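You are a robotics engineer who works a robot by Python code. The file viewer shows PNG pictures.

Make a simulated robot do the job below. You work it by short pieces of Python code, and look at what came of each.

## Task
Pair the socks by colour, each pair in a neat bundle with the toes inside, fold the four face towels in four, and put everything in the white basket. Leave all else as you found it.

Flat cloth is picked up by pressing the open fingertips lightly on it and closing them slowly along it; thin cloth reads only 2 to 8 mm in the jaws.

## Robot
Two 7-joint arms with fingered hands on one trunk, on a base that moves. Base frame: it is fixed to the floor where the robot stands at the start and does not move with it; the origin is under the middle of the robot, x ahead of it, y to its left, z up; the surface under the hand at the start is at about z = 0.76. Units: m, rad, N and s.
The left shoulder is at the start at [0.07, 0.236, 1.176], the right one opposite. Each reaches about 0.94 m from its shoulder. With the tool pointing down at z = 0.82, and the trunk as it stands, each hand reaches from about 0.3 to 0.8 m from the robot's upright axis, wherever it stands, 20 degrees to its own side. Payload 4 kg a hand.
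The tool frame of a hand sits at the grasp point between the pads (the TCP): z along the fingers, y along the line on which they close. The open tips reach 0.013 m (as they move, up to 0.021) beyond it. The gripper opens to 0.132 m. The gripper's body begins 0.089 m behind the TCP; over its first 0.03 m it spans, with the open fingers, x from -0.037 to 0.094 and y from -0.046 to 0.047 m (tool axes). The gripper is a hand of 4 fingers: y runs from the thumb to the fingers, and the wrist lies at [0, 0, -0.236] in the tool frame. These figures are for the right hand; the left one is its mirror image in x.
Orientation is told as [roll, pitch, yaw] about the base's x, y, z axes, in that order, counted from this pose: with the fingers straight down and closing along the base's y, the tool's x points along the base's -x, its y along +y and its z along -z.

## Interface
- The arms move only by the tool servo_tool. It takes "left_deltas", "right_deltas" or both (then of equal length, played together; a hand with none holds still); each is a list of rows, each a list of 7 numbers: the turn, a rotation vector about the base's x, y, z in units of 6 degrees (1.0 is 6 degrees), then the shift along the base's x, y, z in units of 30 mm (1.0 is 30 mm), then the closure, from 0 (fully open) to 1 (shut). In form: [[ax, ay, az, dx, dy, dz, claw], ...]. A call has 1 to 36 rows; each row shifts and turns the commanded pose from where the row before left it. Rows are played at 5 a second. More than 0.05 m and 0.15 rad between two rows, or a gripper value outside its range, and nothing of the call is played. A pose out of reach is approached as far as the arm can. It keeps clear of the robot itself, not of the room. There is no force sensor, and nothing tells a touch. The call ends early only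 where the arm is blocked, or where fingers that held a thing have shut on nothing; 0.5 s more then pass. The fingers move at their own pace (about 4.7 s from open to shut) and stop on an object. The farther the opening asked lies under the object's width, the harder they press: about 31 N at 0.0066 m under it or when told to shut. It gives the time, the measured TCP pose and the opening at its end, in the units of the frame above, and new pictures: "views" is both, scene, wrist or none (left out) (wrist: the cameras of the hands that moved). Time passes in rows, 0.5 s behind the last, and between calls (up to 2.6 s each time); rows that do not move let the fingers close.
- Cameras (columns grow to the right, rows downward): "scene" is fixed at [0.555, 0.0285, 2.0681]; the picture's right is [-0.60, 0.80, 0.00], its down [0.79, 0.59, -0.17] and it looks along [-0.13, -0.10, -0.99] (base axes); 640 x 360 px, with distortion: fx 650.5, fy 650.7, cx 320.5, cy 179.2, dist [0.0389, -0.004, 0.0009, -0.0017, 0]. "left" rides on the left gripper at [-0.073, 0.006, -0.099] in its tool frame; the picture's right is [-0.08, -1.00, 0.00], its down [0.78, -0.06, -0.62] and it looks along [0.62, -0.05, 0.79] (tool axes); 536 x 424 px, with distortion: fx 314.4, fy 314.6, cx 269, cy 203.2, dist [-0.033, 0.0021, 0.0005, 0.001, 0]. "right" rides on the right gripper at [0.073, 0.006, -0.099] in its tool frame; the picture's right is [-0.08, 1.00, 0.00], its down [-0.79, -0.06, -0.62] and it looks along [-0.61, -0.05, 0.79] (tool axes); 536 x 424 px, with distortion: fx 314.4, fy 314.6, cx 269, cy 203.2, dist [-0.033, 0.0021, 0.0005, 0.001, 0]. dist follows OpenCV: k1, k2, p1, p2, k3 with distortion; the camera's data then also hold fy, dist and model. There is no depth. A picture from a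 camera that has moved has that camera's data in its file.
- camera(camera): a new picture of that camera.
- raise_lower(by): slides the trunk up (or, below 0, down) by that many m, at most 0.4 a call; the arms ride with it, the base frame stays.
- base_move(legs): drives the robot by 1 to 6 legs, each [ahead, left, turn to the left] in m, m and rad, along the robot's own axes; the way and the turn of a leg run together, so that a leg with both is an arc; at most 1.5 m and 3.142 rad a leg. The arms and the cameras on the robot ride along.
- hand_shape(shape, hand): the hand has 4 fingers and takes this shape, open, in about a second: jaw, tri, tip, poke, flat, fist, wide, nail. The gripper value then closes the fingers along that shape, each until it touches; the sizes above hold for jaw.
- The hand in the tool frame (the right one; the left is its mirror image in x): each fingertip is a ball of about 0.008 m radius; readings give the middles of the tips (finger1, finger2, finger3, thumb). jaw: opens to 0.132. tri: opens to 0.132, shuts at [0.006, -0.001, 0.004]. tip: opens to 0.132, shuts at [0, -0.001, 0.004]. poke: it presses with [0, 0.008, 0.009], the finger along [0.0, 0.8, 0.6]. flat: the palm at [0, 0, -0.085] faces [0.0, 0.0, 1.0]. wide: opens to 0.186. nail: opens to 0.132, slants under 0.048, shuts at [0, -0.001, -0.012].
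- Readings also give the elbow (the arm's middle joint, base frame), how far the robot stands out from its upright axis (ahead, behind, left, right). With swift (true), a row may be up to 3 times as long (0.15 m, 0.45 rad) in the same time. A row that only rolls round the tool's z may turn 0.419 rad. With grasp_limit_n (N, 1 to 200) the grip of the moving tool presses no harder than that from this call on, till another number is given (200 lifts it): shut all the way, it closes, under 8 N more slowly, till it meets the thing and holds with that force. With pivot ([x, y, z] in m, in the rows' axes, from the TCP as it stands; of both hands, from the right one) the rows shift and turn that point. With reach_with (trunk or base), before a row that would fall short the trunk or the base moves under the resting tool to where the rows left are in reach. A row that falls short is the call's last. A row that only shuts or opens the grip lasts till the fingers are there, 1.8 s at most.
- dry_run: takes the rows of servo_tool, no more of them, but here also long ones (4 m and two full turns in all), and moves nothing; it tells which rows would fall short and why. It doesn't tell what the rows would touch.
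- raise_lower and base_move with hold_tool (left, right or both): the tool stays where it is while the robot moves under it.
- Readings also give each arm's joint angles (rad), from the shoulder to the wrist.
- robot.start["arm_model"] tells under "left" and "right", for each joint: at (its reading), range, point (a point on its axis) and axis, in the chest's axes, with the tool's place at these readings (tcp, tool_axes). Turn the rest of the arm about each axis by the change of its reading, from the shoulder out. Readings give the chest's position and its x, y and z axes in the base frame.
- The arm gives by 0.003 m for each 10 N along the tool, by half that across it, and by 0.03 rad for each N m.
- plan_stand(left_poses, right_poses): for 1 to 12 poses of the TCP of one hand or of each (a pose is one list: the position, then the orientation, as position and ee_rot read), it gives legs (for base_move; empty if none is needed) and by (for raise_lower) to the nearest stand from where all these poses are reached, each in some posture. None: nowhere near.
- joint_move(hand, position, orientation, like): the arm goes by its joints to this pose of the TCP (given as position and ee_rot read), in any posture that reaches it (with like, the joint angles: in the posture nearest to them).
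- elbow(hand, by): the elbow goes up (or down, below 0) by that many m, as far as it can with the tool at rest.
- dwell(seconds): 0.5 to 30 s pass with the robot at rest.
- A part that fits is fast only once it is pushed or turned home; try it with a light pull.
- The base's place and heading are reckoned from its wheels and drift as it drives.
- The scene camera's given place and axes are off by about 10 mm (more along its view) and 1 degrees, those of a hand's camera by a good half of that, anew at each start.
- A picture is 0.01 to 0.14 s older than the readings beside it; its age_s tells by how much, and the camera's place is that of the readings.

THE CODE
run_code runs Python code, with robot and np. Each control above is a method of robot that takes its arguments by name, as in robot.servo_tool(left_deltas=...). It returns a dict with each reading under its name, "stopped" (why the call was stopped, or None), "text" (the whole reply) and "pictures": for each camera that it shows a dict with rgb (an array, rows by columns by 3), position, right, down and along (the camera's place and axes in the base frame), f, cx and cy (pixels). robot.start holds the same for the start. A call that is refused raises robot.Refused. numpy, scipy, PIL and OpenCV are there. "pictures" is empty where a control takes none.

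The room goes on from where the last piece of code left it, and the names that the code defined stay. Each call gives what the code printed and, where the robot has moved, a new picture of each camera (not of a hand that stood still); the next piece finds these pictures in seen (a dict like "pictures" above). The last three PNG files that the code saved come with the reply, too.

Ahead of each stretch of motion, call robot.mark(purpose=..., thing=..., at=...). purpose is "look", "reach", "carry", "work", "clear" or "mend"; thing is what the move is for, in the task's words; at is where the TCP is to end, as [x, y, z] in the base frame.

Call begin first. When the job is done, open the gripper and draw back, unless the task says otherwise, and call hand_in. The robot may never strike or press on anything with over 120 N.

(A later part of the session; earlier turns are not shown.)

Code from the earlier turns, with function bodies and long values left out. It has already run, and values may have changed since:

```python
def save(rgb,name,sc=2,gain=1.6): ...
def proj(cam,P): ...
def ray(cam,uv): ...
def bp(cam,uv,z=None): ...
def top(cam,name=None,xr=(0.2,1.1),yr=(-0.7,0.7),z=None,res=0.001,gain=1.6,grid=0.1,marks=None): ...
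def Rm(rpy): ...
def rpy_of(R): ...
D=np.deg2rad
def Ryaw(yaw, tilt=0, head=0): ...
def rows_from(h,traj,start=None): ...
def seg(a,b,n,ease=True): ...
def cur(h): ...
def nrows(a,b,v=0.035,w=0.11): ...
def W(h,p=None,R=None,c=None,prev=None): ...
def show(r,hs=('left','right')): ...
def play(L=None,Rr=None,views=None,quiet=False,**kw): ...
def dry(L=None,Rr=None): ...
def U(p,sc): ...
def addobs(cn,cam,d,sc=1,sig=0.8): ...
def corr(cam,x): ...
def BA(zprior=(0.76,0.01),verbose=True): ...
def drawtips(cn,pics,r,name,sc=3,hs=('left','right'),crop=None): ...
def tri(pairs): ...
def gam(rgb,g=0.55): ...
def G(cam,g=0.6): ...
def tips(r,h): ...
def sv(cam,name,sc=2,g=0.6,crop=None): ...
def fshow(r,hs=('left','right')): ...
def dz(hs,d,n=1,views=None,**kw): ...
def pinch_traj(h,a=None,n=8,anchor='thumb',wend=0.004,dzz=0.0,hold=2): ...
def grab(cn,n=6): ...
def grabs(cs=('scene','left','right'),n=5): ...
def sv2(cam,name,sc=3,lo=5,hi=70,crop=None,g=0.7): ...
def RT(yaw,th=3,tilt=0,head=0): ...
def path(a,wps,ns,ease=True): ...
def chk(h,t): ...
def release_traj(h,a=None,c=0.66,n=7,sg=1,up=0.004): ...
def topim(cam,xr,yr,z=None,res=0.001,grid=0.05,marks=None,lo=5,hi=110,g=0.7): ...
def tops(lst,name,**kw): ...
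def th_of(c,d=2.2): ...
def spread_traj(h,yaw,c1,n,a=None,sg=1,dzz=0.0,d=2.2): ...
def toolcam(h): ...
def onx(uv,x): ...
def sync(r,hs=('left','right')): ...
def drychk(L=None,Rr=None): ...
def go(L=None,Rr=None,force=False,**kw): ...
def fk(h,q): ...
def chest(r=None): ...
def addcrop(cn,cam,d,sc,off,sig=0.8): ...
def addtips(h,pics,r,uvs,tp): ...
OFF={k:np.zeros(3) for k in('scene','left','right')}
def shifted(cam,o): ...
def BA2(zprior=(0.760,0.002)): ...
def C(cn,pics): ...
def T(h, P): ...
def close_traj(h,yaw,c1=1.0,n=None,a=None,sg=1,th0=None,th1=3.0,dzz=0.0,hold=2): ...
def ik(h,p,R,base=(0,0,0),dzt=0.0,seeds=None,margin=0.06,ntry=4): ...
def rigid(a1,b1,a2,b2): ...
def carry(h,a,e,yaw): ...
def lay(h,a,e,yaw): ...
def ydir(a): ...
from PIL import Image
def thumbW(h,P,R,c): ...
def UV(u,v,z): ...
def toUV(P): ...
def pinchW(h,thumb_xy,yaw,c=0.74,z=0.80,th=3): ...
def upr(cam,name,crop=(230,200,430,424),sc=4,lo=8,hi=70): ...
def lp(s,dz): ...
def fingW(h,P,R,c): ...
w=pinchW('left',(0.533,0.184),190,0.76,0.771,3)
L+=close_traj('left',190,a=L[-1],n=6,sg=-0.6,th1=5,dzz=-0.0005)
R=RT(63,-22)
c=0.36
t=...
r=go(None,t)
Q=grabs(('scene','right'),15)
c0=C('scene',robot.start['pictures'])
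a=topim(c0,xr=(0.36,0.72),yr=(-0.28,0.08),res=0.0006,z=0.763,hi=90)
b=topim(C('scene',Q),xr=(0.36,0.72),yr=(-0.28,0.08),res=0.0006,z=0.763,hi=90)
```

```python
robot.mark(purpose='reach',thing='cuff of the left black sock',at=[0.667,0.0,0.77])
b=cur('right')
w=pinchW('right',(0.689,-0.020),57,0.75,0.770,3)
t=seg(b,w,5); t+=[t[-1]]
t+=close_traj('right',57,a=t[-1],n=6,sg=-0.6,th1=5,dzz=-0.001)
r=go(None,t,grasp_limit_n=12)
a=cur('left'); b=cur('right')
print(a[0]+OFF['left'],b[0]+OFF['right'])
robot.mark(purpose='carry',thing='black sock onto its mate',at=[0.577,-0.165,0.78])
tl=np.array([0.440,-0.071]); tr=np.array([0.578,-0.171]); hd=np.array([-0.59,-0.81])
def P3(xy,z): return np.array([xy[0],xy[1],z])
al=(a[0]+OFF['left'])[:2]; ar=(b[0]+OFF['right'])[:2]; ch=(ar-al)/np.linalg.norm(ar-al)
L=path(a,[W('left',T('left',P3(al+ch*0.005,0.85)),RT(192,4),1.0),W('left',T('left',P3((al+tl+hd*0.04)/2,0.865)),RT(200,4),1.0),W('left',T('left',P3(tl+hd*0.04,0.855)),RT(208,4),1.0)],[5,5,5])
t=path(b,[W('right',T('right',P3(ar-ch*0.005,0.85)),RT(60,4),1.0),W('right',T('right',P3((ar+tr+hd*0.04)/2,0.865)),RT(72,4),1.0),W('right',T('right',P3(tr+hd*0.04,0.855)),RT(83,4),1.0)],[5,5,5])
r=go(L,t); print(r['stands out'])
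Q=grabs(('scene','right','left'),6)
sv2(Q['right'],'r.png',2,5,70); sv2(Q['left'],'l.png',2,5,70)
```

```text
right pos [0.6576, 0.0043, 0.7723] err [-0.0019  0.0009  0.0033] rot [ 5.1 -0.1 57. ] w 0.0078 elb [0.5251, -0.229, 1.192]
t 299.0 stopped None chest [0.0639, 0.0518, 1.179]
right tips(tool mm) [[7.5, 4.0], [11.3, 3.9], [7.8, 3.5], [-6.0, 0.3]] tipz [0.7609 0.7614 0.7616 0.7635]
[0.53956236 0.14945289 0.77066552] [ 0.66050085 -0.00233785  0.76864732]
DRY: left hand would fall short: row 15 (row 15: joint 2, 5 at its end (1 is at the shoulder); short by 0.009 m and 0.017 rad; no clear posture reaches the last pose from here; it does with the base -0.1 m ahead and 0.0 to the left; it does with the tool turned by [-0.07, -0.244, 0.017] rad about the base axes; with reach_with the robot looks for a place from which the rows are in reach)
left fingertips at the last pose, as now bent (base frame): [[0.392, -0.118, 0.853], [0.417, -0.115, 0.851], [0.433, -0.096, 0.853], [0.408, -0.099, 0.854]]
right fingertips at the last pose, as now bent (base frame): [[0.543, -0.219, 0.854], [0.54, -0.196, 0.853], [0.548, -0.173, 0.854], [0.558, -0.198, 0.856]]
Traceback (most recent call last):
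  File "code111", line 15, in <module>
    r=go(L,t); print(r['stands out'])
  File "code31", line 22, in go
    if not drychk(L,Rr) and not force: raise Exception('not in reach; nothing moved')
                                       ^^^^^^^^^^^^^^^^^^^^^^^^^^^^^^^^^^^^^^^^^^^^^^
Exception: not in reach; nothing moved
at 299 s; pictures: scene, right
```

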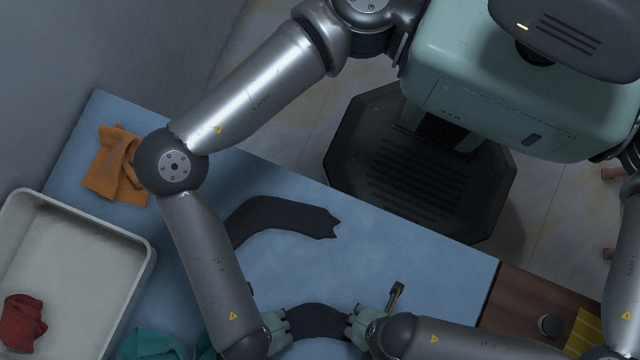

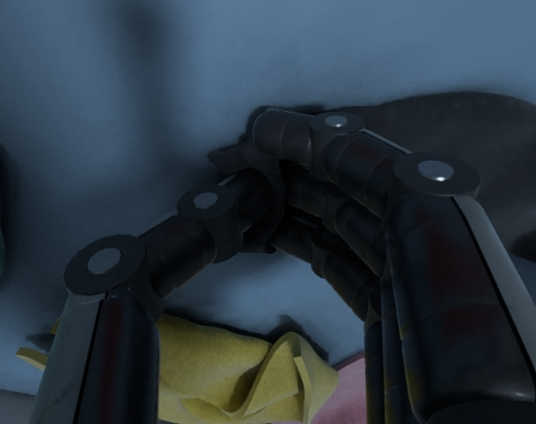

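```python
a=cur('left'); b=cur('right')
L=path(a,[W('left',T('left',P3(al+ch*0.005,0.85)),RT(192,4),1.0),W('left',T('left',P3((al+tl+hd*0.04)/2,0.865)),RT(200,8,3,0),1.0),W('left',T('left',P3(tl+hd*0.04,0.855)),RT(208,12,8,0),1.0)],[5,5,5])
t=path(b,[W('right',T('right',P3(ar-ch*0.005,0.85)),RT(60,4),1.0),W('right',T('right',P3((ar+tr+hd*0.04)/2,0.865)),RT(72,4),1.0),W('right',T('right',P3(tr+hd*0.04,0.855)),RT(83,4),1.0)],[5,5,5])
L2=seg(L[-1],W('left',T('left',P3(tl,0.776)),RT(206,5),1.0),8); L2+=spread_traj('left',206,0.72,6,a=L2[-1],sg=-1,d=3.5)
t2=seg(t[-1],W('right',T('right',P3(tr,0.776)),RT(84,5),1.0),8); t2+=spread_traj('right',84,0.72,6,a=t2[-1],sg=-1,d=3.5)
print(drychk(L+L2,t+t2))
r=go(L,t); print(r['stands out'],r['left_joint angles'])
Q=grabs(('scene','right','left'),6)
sv2(Q['right'],'r.png',2,5,70); sv2(Q['left'],'l.png',2,5,70)
```

```text
True
left pos [0.4108, -0.1032, 0.8558] err [-0.0006  0.0001  0.001 ] rot [  15.9    7.2 -151.7] w 0.0003 elb [0.3991, 0.2092, 1.263]
right pos [0.5522, -0.1972, 0.8568] err [-0.0019  0.0007  0.0014] rot [ 4.1  0.2 82.8] w 0.0 elb [0.409, -0.42, 1.241]
t 303.1 stopped None chest [0.064, 0.0501, 1.1795]
left tips(tool mm) [[1.9, 3.3], [11.9, 5.8], [2.1, 2.1], [-5.1, 1.8]] tipz [0.8422 0.8455 0.8492 0.8448]
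right tips(tool mm) [[2.3, 3.4], [12.7, 6.5], [1.6, 1.6], [-5.1, 2.1]] tipz [0.8456 0.8432 0.8473 0.8463]
[0.49, 0.29, 0.31, 0.62] [1.866, -0.4, -1.803, 1.824, -1.093, -0.12, 2.466]
at 303 s; pictures: scene, right, left, r.png, l.png
```

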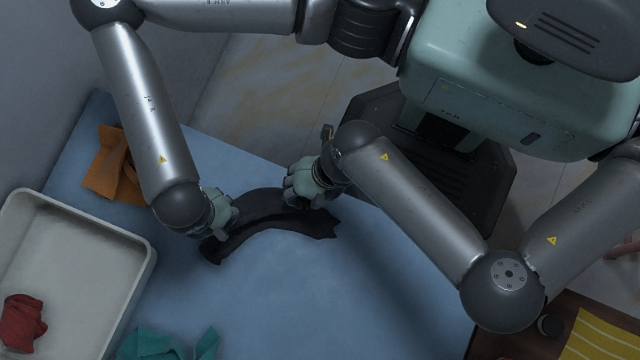

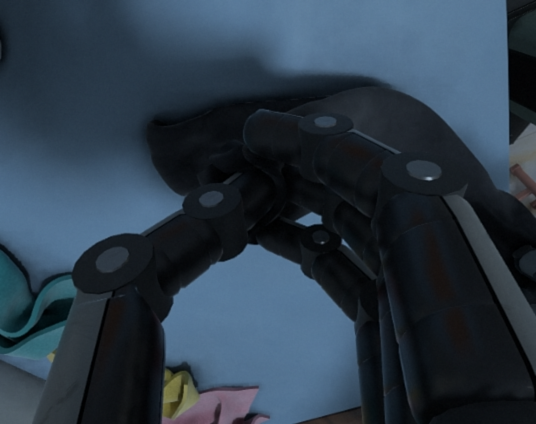

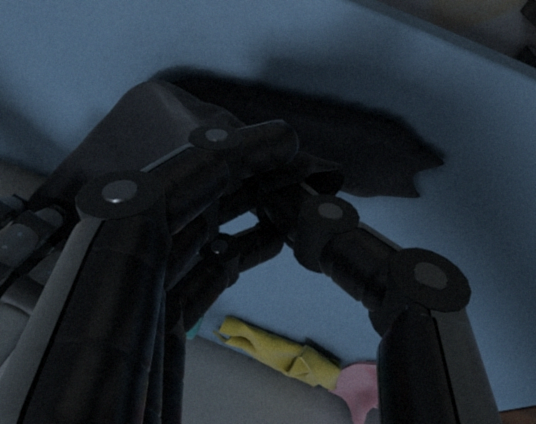

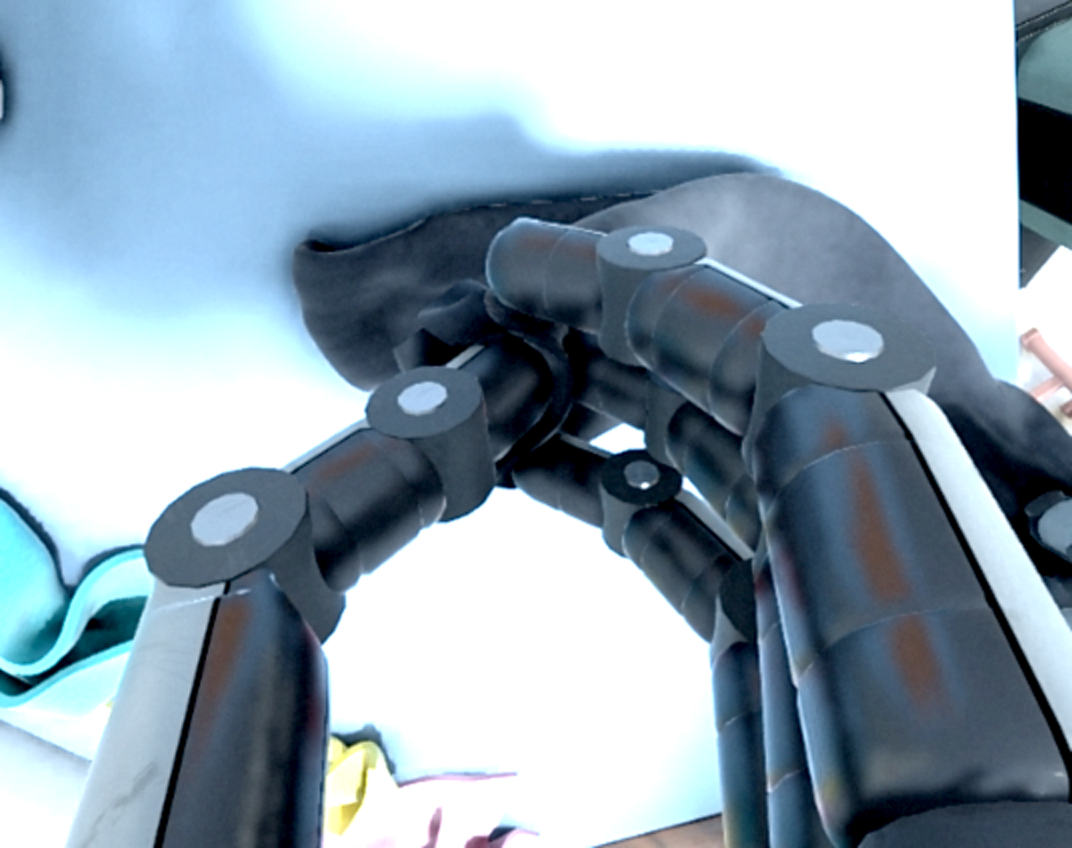

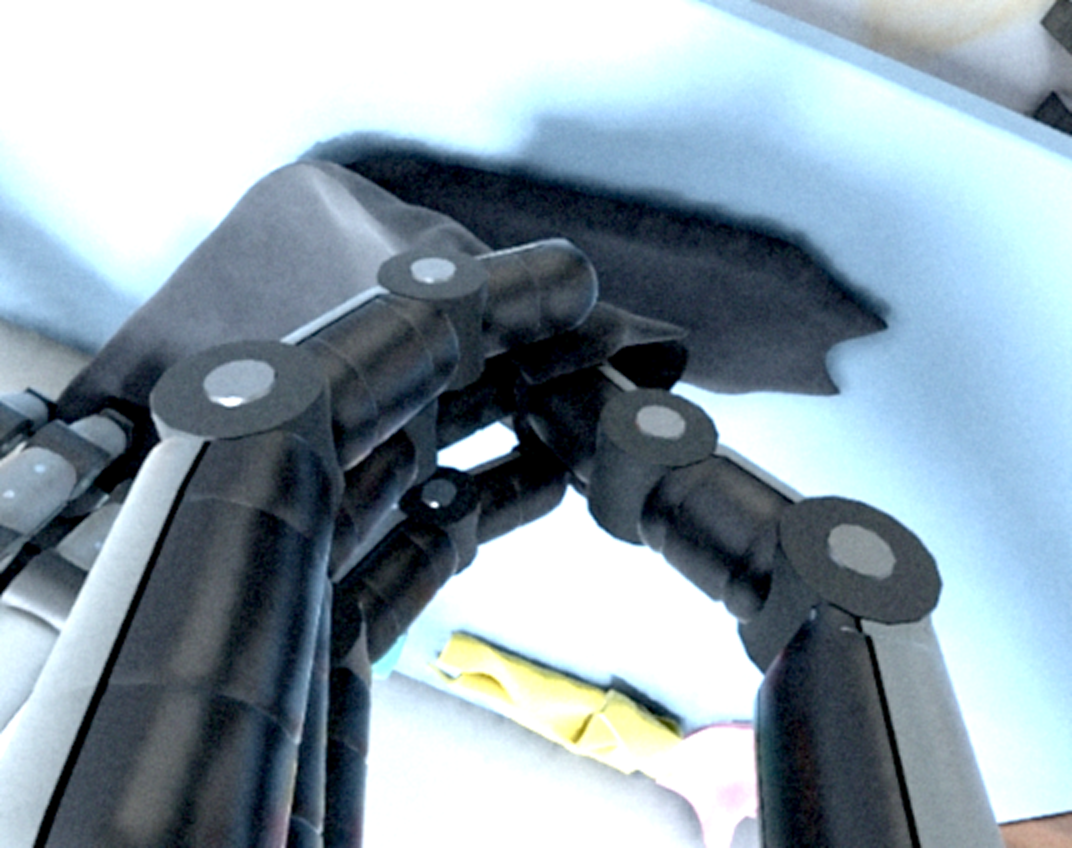

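```python
tops((('scene',Q),),'t.png',xr=(0.38,0.68),yr=(-0.26,0.02),res=0.0004,z=0.79,hi=70)
cr=C('right',Q); cl=C('left',Q)
# outer edge of the hanging sock: rays of both cameras
for z in (0.775,0.785,0.795,0.805,0.815):
    print(z,np.round(bp(cr,np.array([(680,188),(750,173),(830,200),(900,270)])/2,z)[:,:2],3).tolist(),np.round(bp(cl,np.array([(200,245),(260,185),(310,160),(400,200)])/2,z)[:,:2],3).tolist())
```

```text
0.775 [[0.502, -0.204], [0.482, -0.204], [0.457, -0.19], [0.431, -0.16]] [[0.527, -0.224], [0.484, -0.206], [0.464, -0.193], [0.457, -0.163]]
0.785 [[0.505, -0.208], [0.485, -0.207], [0.462, -0.194], [0.438, -0.166]] [[0.515, -0.218], [0.475, -0.202], [0.456, -0.189], [0.449, -0.161]]
0.795 [[0.507, -0.211], [0.489, -0.211], [0.467, -0.199], [0.444, -0.172]] [[0.503, -0.212], [0.466, -0.197], [0.448, -0.185], [0.442, -0.158]]
0.805 [[0.51, -0.215], [0.492, -0.215], [0.472, -0.204], [0.45, -0.179]] [[0.491, -0.206], [0.456, -0.192], [0.439, -0.181], [0.434, -0.156]]
0.815 [[0.512, -0.219], [0.496, -0.219], [0.477, -0.208], [0.457, -0.185]] [[0.479, -0.2], [0.447, -0.187], [0.431, -0.177], [0.426, -0.154]]
at 303 s; pictures: t.png
```

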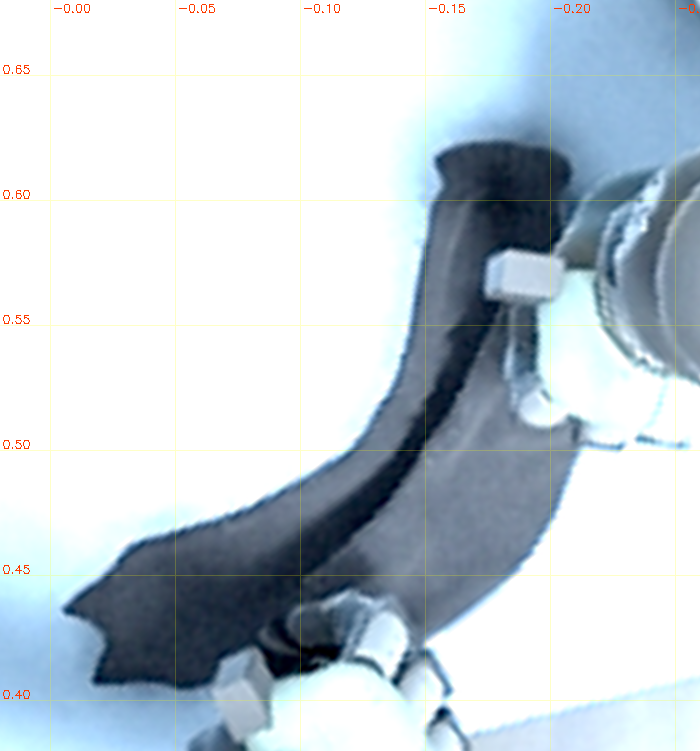

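```python
a=cur('left'); b=cur('right')
L=path(a,[W('left',T('left',P3(tl+hd*0.031,0.835)),RT(208,10,6,0),1.0),W('left',T('left',P3(tl+hd*0.010,0.805)),RT(207,7,2,0),1.0),W('left',T('left',P3(tl,0.7765)),RT(206,5),1.0)],[3,4,4])
t=path(b,[W('right',T('right',P3(tr+hd*0.031,0.835)),RT(83,4),1.0),W('right',T('right',P3(tr+hd*0.010,0.805)),RT(84,4),1.0),W('right',T('right',P3(tr,0.7755)),RT(84,5),1.0)],[3,4,4])
r=go(L,t,quiet=True)
robot.mark(purpose='clear',thing='black socks',at=[0.60,-0.17,0.81])
L=spread_traj('left',206,0.72,6,sg=-1,d=3.5); t=spread_traj('right',84,0.70,6,sg=-1,d=3.5)
L+=[L[-1]]; t+=[t[-1]]
L+=seg(L[-1],W('left',L[-1][0]+np.array([-0.004,0.008,0.035]),RT(206,4),0.70),3)
t+=seg(t[-1],W('right',t[-1][0]+np.array([0.008,0,0.035]),RT(84,3),0.70),3)
r=go(L,t)
Q=grabs(('scene','right','left'),8)
sv2(Q['right'],'r.png',2,5,60); sv2(Q['left'],'l.png',2,5,60)
tops((('scene',Q),('right',Q),('left',Q)),'t.png',xr=(0.38,0.68),yr=(-0.24,0.02),res=0.0006,z=0.765,hi=70,marks=np.vstack([tips(r,h)+OFF[h] for h in('left','right')]))
```

```text
left pos [0.4216, -0.0462, 0.8123] err [-0.0013  0.0001  0.001 ] rot [ 4.00e+00  1.00e-01 -1.54e+02] w 0.0398 elb [0.4139, 0.242, 1.219]
right pos [0.6038, -0.1665, 0.8122] err [-0.0016  0.0011  0.0013] rot [ 3.2 -0.1 84. ] w 0.0432 elb [0.4529, -0.3771, 1.2251]
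t 308.6 stopped None chest [0.0644, 0.0503, 1.1775]
left tips(tool mm) [[27.5, 5.2], [28.2, 4.9], [28.7, 4.5], [-29.9, 3.9]] tipz [0.801  0.8014 0.8019 0.7983]
right tips(tool mm) [[27.9, 4.3], [27.5, 3.9], [27.5, 5.2], [-33.1, 4.2]] tipz [0.8014 0.8018 0.8006 0.7982]
at 309 s; pictures: scene, right, left, r.png, l.png, t.png
```

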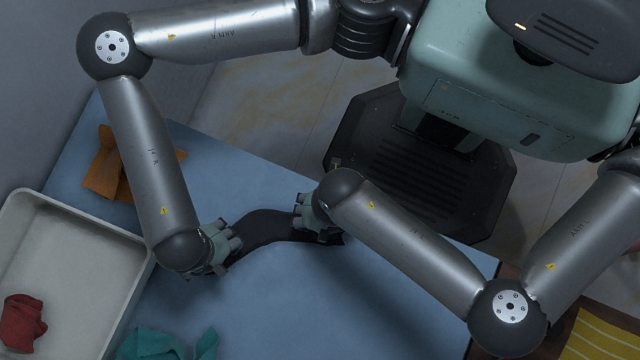

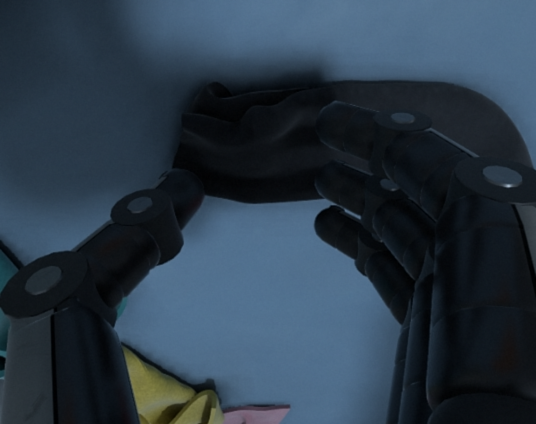

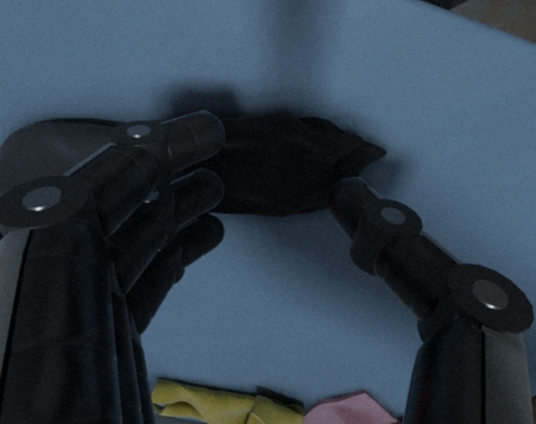

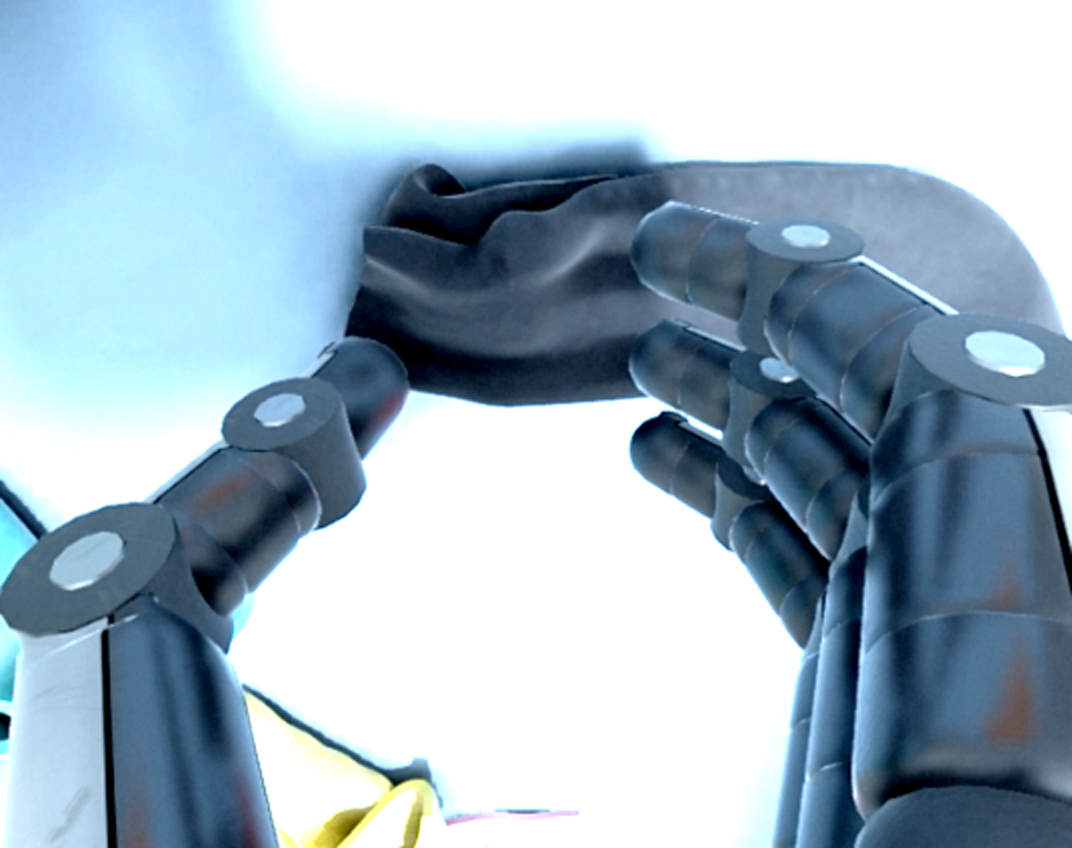

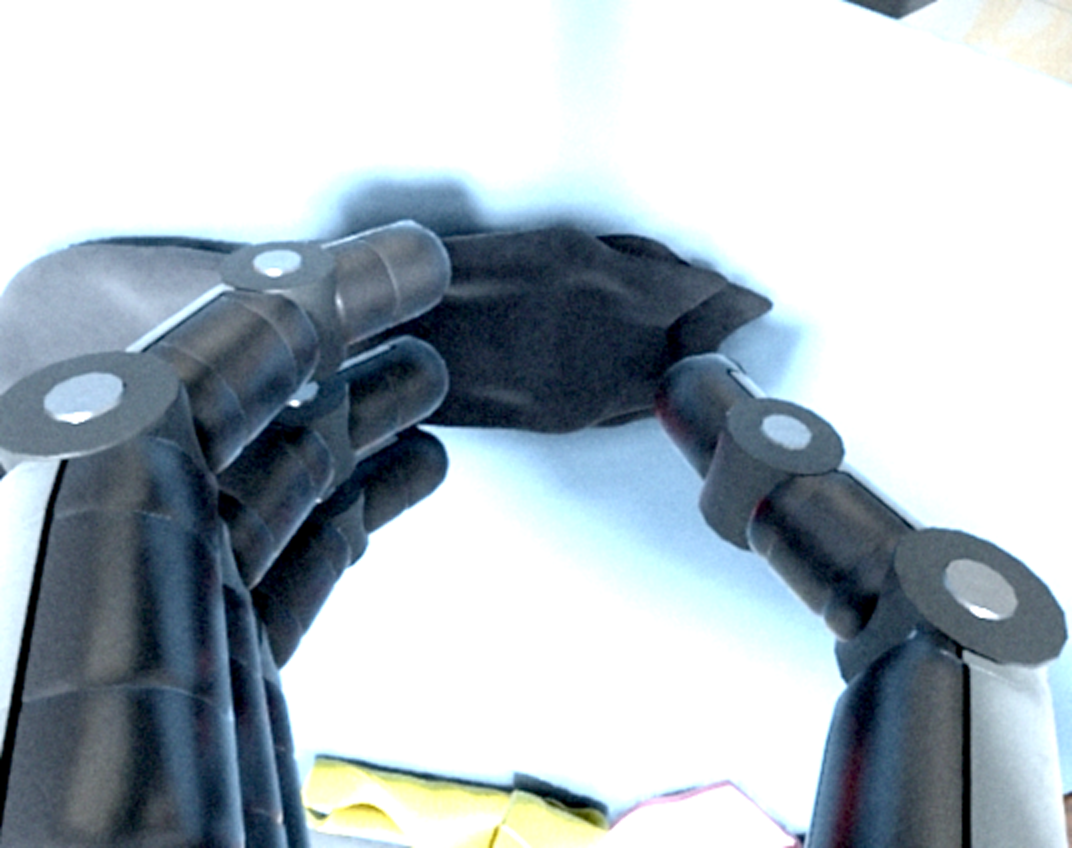

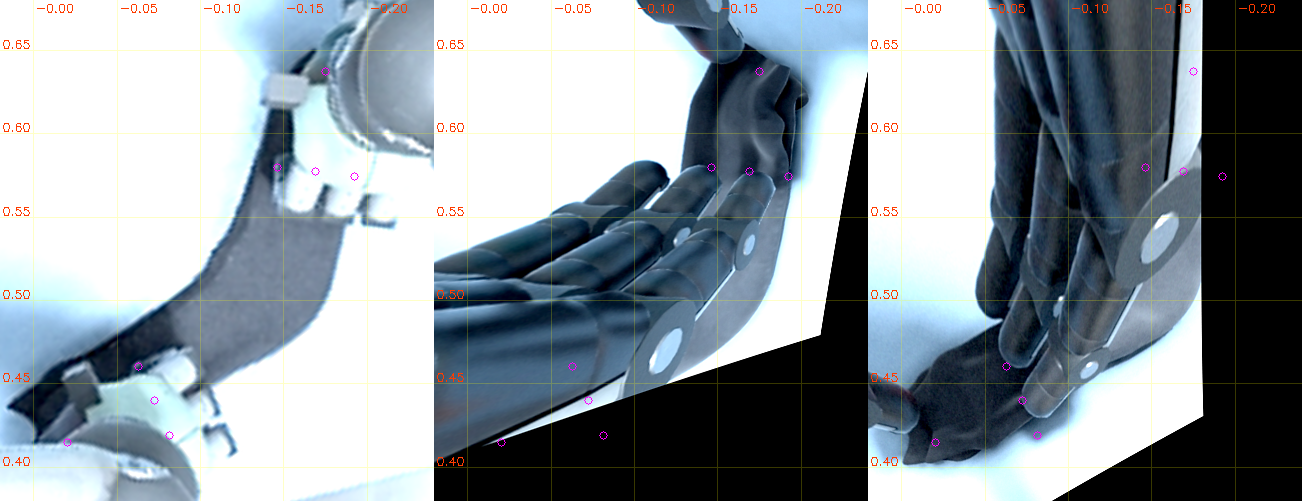

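```python
robot.mark(purpose='reach',thing='toes of the black socks',at=[0.437,-0.06,0.772])
a=cur('left'); b=cur('right')
w=pinchW('left',(0.427,-0.029),208,0.75,0.7728,3)
L=seg(a,w,4); L+=[L[-1]]
L+=close_traj('left',208,a=L[-1],n=6,sg=-0.6,th1=5,dzz=-0.001)
t=seg(b,W('right',(0.69,-0.175,0.885),RT(80,-4),0.72),7)
r=go(L,t,grasp_limit_n=12)
robot.mark(purpose='work',thing='fold the black toes in',at=[0.50,-0.12,0.805])
a=cur('left')
L=path(a,[W('left',T('left',(0.452,-0.066,0.808)),RT(212,5),1.0),W('left',T('left',(0.472,-0.088,0.822)),RT(222,5),1.0),W('left',T('left',(0.497,-0.113,0.808)),RT(232,6),1.0)],[3,3,3])
r=go(L,None)
Q=grabs(('scene','right','left'),8)
sv2(Q['right'],'r.png',2,5,60); sv2(Q['left'],'l.png',2,5,60)
```

```text
left pos [0.4373, -0.061, 0.775] err [-0.0011 -0.0003  0.0032] rot [   5.1    0.4 -152.1] w 0.0105 elb [0.414, 0.2271, 1.193]
right pos [0.6883, -0.1745, 0.8863] err [-0.0017  0.0005  0.0013] rot [-4.   0.  79.9] w 0.0371 elb [0.4591, -0.3589, 1.2588]
t 311.7 stopped None chest [0.0638, 0.0505, 1.1796]
left tips(tool mm) [[8.1, 2.6], [13.5, 4.3], [8.8, 2.7], [-7.4, 0.4]] tipz [0.765  0.7639 0.7653 0.7659]
right tips(tool mm) [[25.9, 6.0], [25.7, 6.2], [27.2, 4.3], [-28.2, 3.3]] tipz [0.8705 0.8703 0.8721 0.877 ]
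DRY: left hand would fall short: row 7, 8, 9 (row 7: joint 2, 5 at its end (1 is at the shoulder); short by 0.007 m and 0.035 rad; no clear posture reaches the last pose from here; it does with the base -0.071 m ahead and -0.071 to the left; it does with the tool turned by [-0.157, -0.209, 0.0] rad about the base axes; with reach_with the robot looks for a place from which the rows are in reach)
left fingertips at the last pose, as now bent (base frame): [[0.484, -0.137, 0.807], [0.503, -0.122, 0.806], [0.513, -0.101, 0.807], [0.485, -0.109, 0.808]]
Traceback (most recent call last):
  File "code115", line 11, in <module>
    r=go(L,None)
  File "code31", line 22, in go
    if not drychk(L,Rr) and not force: raise Exception('not in reach; nothing moved')
                                       ^^^^^^^^^^^^^^^^^^^^^^^^^^^^^^^^^^^^^^^^^^^^^^
Exception: not in reach; nothing moved
at 312 s; pictures: scene, right, left
```

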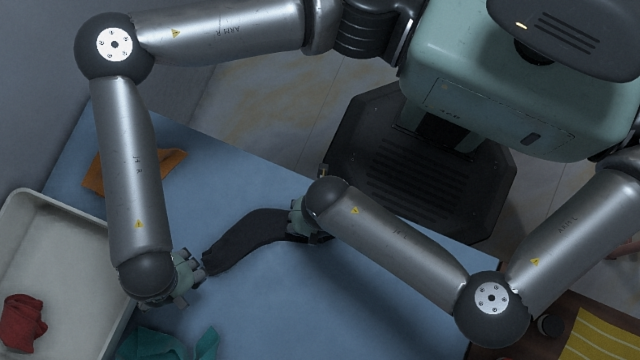

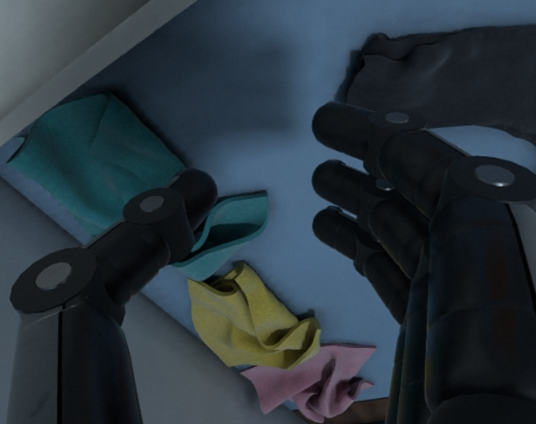

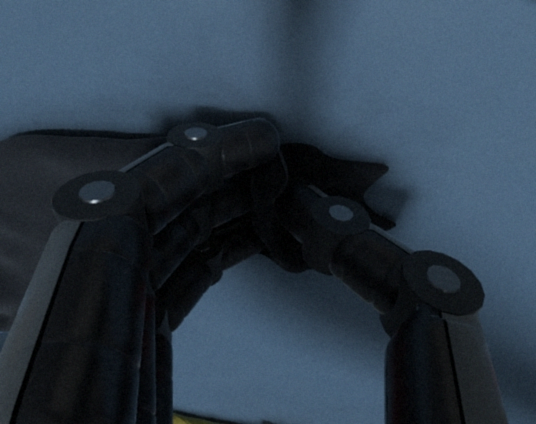

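```python
Q=grabs(('left',),20)
sv2(Q['left'],'l.png',5,6,40,crop=(200,90,430,290))
cl=C('left',Q); print(bp(cl,[(388,168),(396,227)],0.763))
```

```text
[[ 0.41057279 -0.03170782  0.763     ]
 [ 0.43029397 -0.0074152   0.763     ]]
at 312 s; pictures: l.png
```

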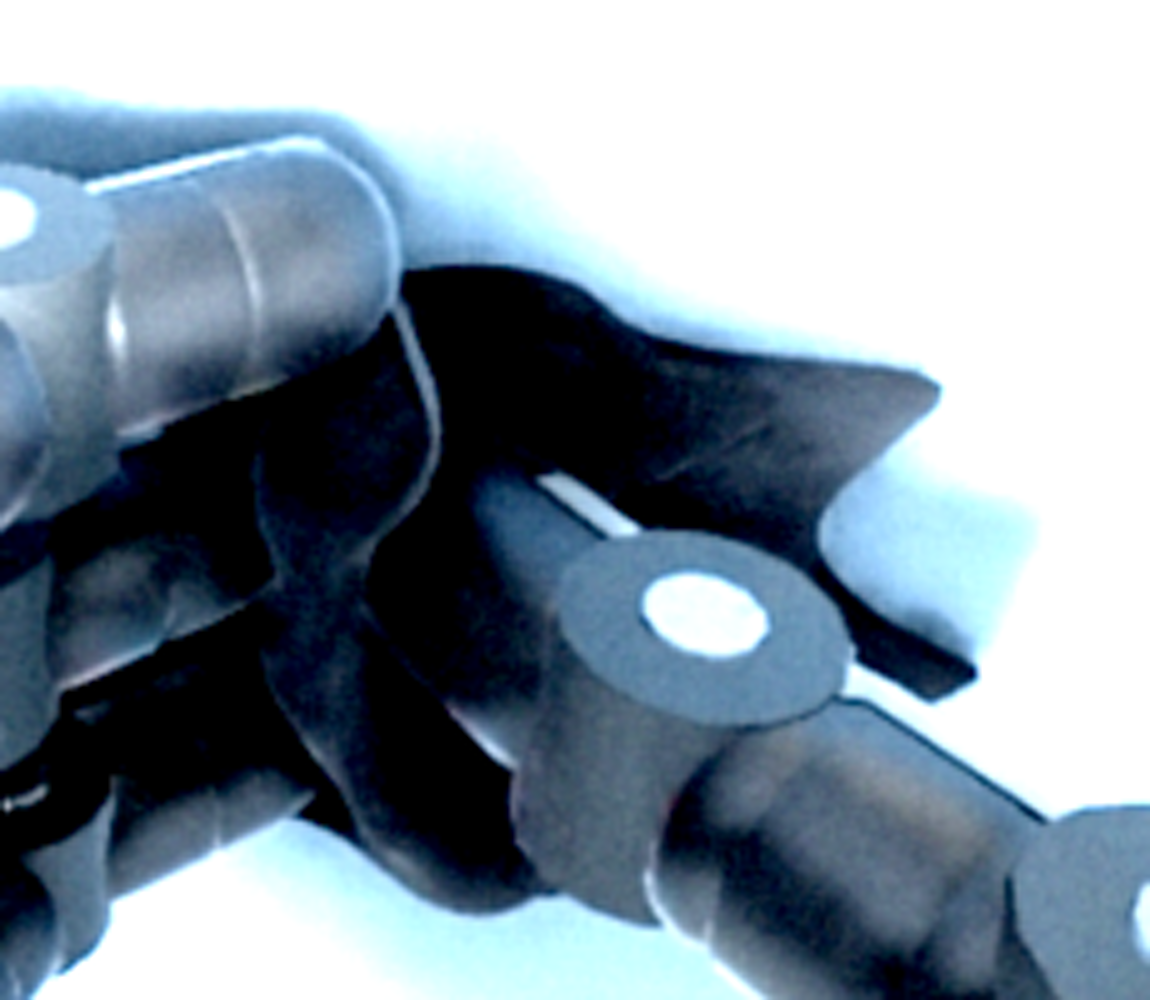

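```python
a=cur('left')
L=path(a,[W('left',T('left',(0.452,-0.066,0.808)),RT(212,8,2,20),1.0),W('left',T('left',(0.472,-0.088,0.822)),RT(222,13,5,30),1.0),W('left',T('left',(0.497,-0.113,0.810)),RT(232,18,7,40),1.0)],[3,3,3])
pe=L[-1][0]; d=np.array([np.cos(D(-36)),np.sin(D(-36)),0]); L2=[]
for i in range(1,8):
    c=1-0.3*min(1,i/5); s=0.040*(i/7)
    L2.append((pe+d*(0.066*(1-c)+s)+np.array([0,0,-0.002*min(1,i/5)]),RT(234,18+4*min(1,i/5),7,40),c))
print(drychk(L+L2,None))
r=go(L[:5],None)
Q=grabs(('left','right'),10)
sv2(Q['left'],'l.png',3,6,50,crop=(120,40,450,320)); sv2(Q['right'],'r.png',2,5,60)
```

```text
DRY: left hand would fall short: row 10, 13, 14, 15, 16 (row 10: joint 2, 5 at its end (1 is at the shoulder); short by 0.009 m and 0.035 rad; no clear posture reaches the last pose from here; it does with the base -0.071 m ahead and -0.071 to the left; it does with the tool turned by [-0.157, -0.209, -0.035] rad about the base axes; with reach_with the robot looks for a place from which the rows are in reach)
left fingertips at the last pose, as now bent (base frame): [[0.533, -0.172, 0.806], [0.551, -0.157, 0.811], [0.561, -0.136, 0.812], [0.534, -0.144, 0.806]]
False
left pos [0.4582, -0.0794, 0.8212] err [-0.0013 -0.      0.0015] rot [  12.     4.1 -141.1] w 0.0071 elb [0.4121, 0.2281, 1.214]
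t 313.1 stopped None chest [0.0647, 0.0498, 1.1796]
left tips(tool mm) [[5.3, 2.1], [14.0, 4.2], [5.8, 3.6], [-7.2, 1.7]] tipz [0.8106 0.812  0.8125 0.81  ]
at 313 s; pictures: scene, left, l.png, r.png
```

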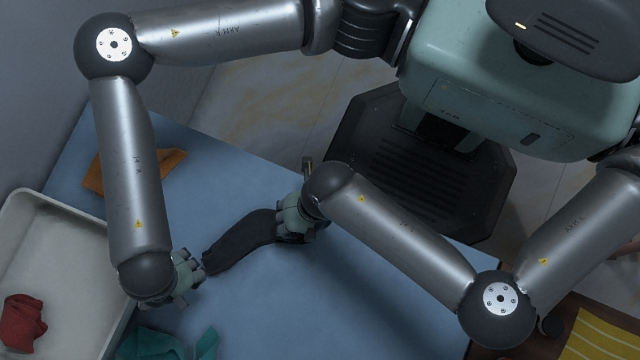

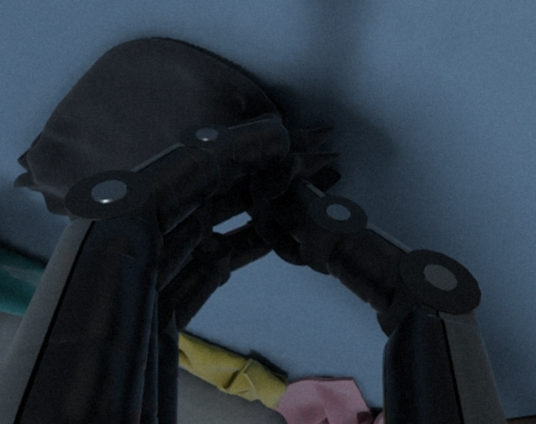

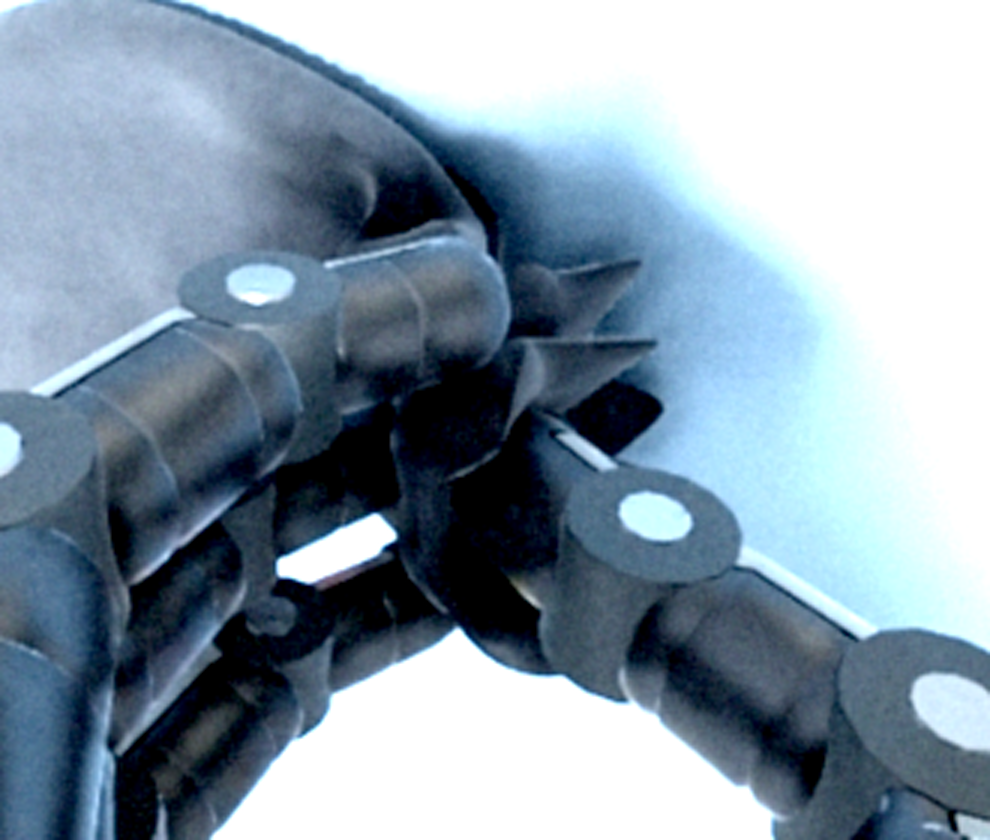

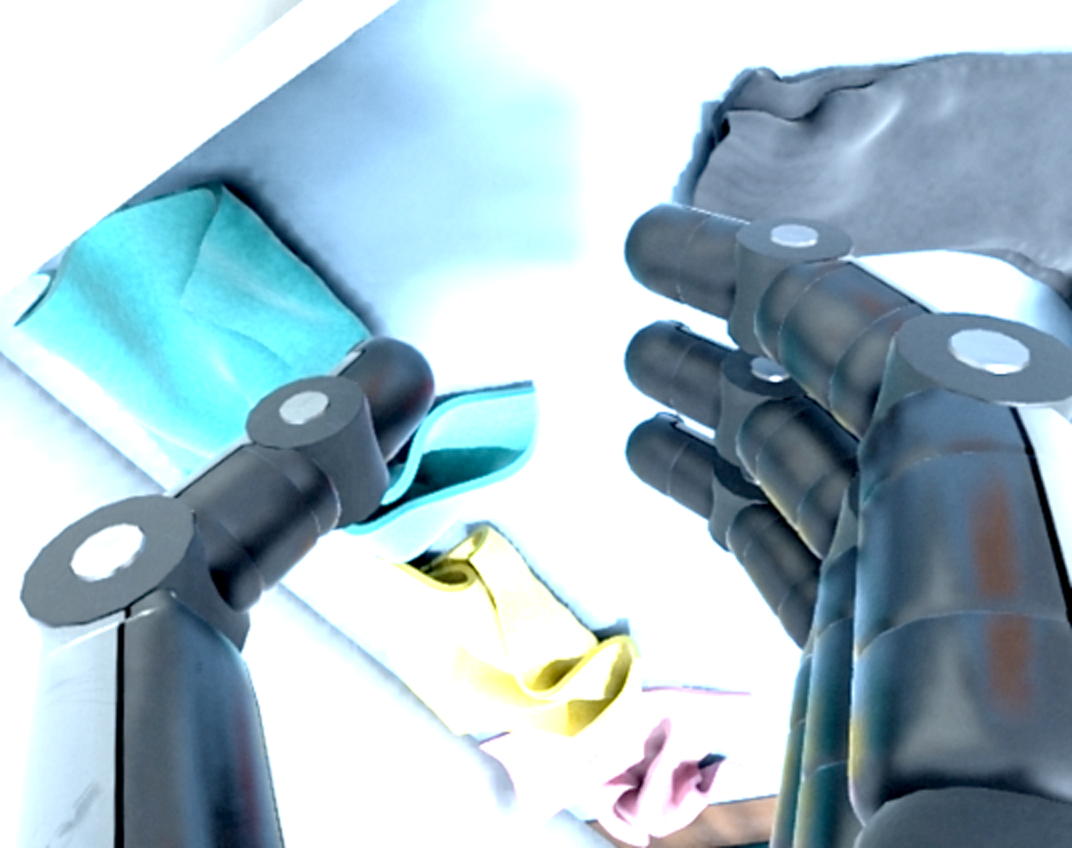

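```python
a=cur('left'); ok=False
for th,tl_ in ((22,10),(26,10),(26,14),(30,14),(34,16)):
    L=path(a,[W('left',T('left',(0.478,-0.094,0.822)),RT(225,th-6,tl_-3,35),1.0),W('left',T('left',(0.499,-0.115,0.810)),RT(232,th,tl_,40),1.0)],[2,3])
    pe=L[-1][0]; L2=[]
    for i in range(1,8):
        c=1-0.3*min(1,i/5); s=0.040*(i/7); R=RT(234,th+5*min(1,i/5),tl_,40)
        L2.append((pe+d*s+R[:,1]*0.066*(1-c)+np.array([0,0,-0.008*min(1,i/5)]),R,c))
    if dry(L+L2,None)['text'].startswith('every'): ok=True; print(th,tl_); break
if ok:
    r=go(L+L2,None)
    Q=grabs(('scene','left','right'),10)
    sv2(Q['left'],'l.png',2,6,55); sv2(Q['right'],'r.png',2,5,60)
```

```text
26 10
left pos [0.5383, -0.1497, 0.8135] err [-0.0004 -0.0001  0.0009] rot [  33.3    9.7 -125.6] w 0.0394 elb [0.3968, 0.2041, 1.0929]
t 316.0 stopped None chest [0.0648, 0.0499, 1.18]
left tips(tool mm) [[27.2, 4.6], [27.9, 5.3], [27.4, 5.0], [-28.4, 4.0]] tipz [0.8125 0.8162 0.8201 0.7869]
at 316 s; pictures: scene, left, l.png, r.png
```

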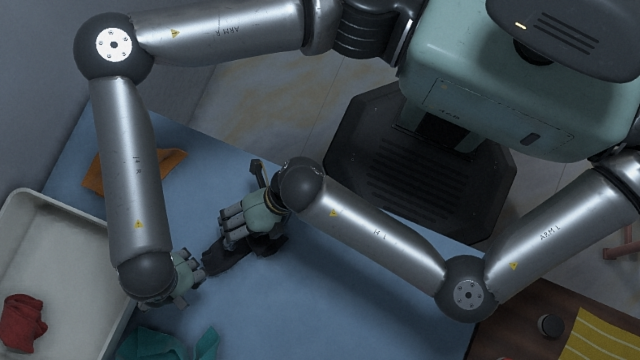

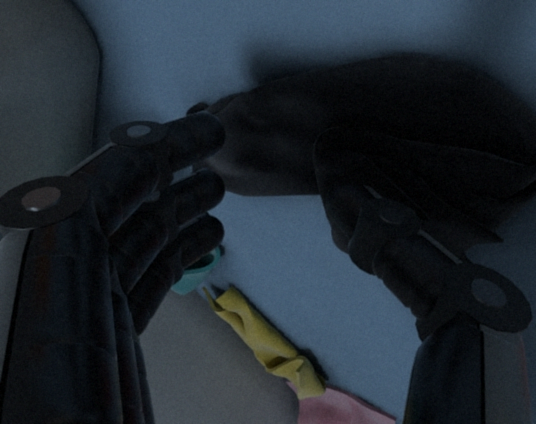

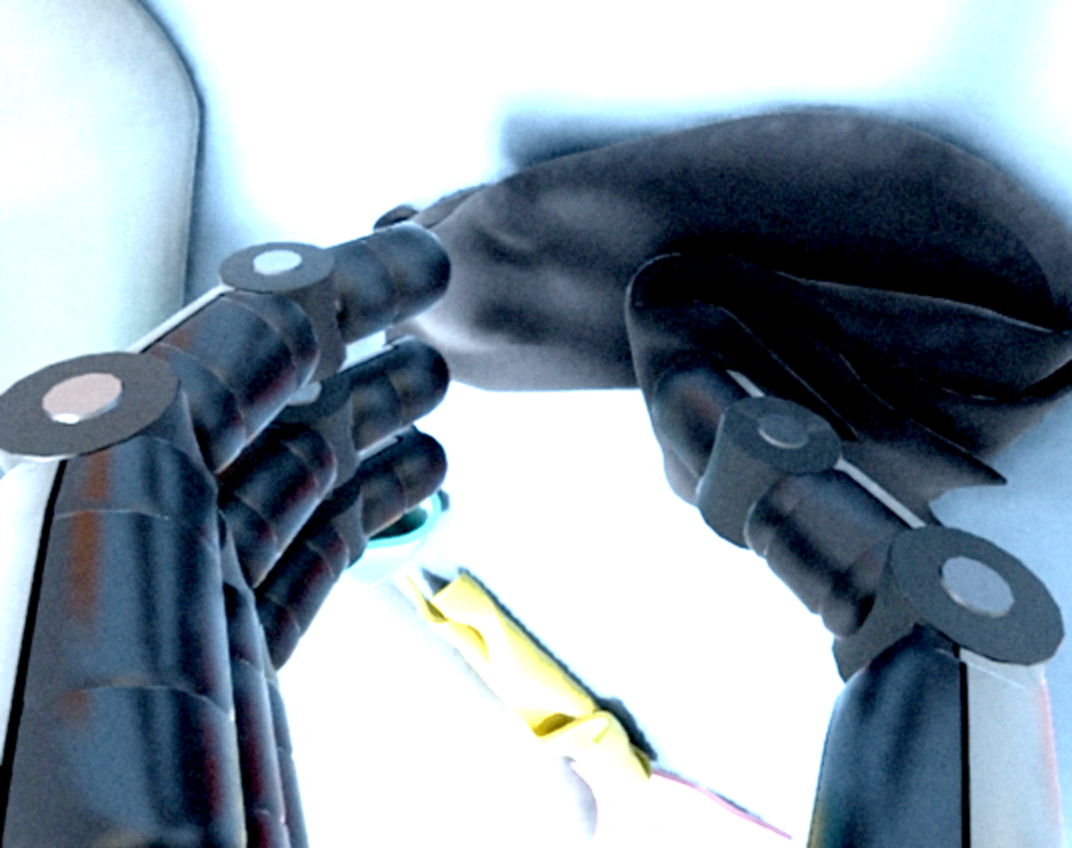

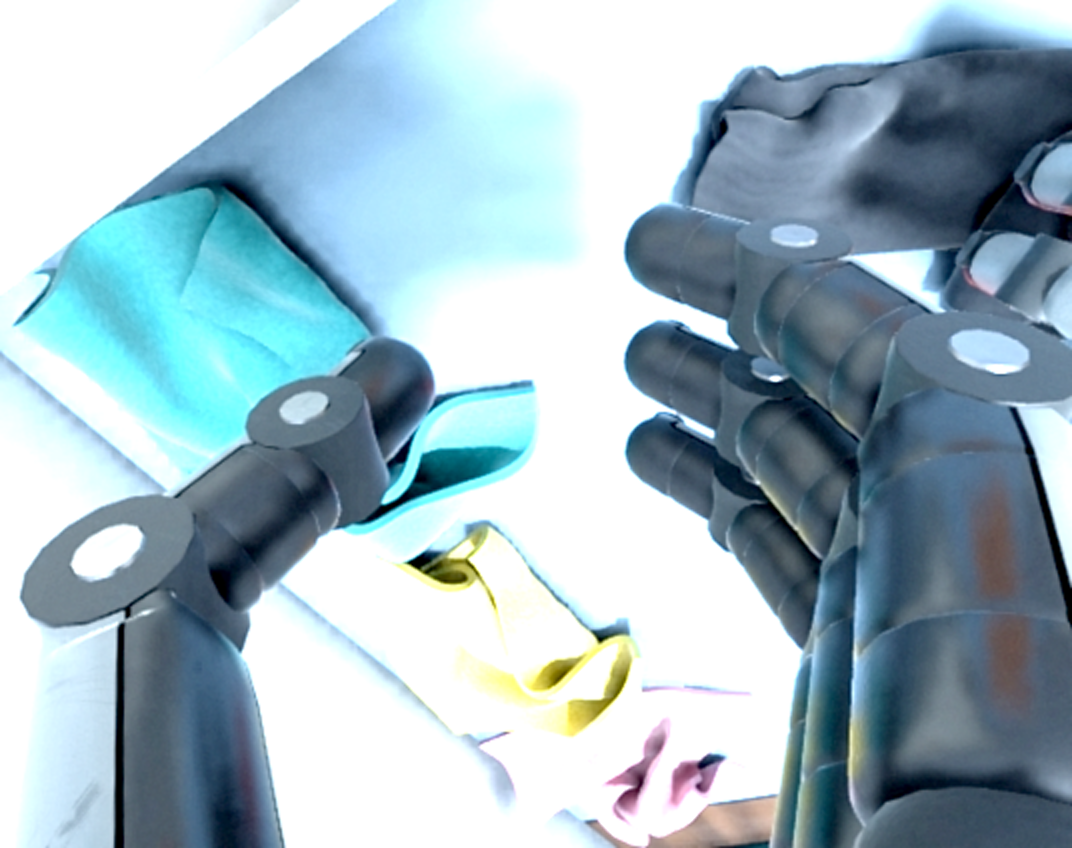

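```python
robot.mark(purpose='reach',thing='turned-back black toes',at=[0.48,-0.08,0.85])
a=cur('left')
L=path(a,[W('left',a[0]+np.array([-0.008,0.008,0.03]),RT(233,28,9,40),0.62),W('left',T('left',(0.485,-0.09,0.85)),RT(230,12,3,40),0.45)],[3,5])
r=go(L,None)
Q=grabs(('scene','left','right'),10)
sv2(Q['left'],'l.png',2,6,55)
tops((('scene',Q),('left',Q)),'t.png',xr=(0.42,0.68),yr=(-0.22,0.0),res=0.0004,z=0.775,hi=60,marks=tips(r,'left')+OFF['left'])
```

```text
left pos [0.4793, -0.0895, 0.8503] err [-0.0007  0.0004  0.0005] rot [  12.7    3.1 -129.8] w 0.0711 elb [0.4131, 0.2239, 1.1663]
t 318.0 stopped None chest [0.0647, 0.0499, 1.1813]
left tips(tool mm) [[43.6, 5.4], [44.4, 4.9], [43.8, 4.8], [-44.5, 4.0]] tipz [0.8454 0.8473 0.8485 0.8286]
at 318 s; pictures: scene, left, l.png, t.png
```

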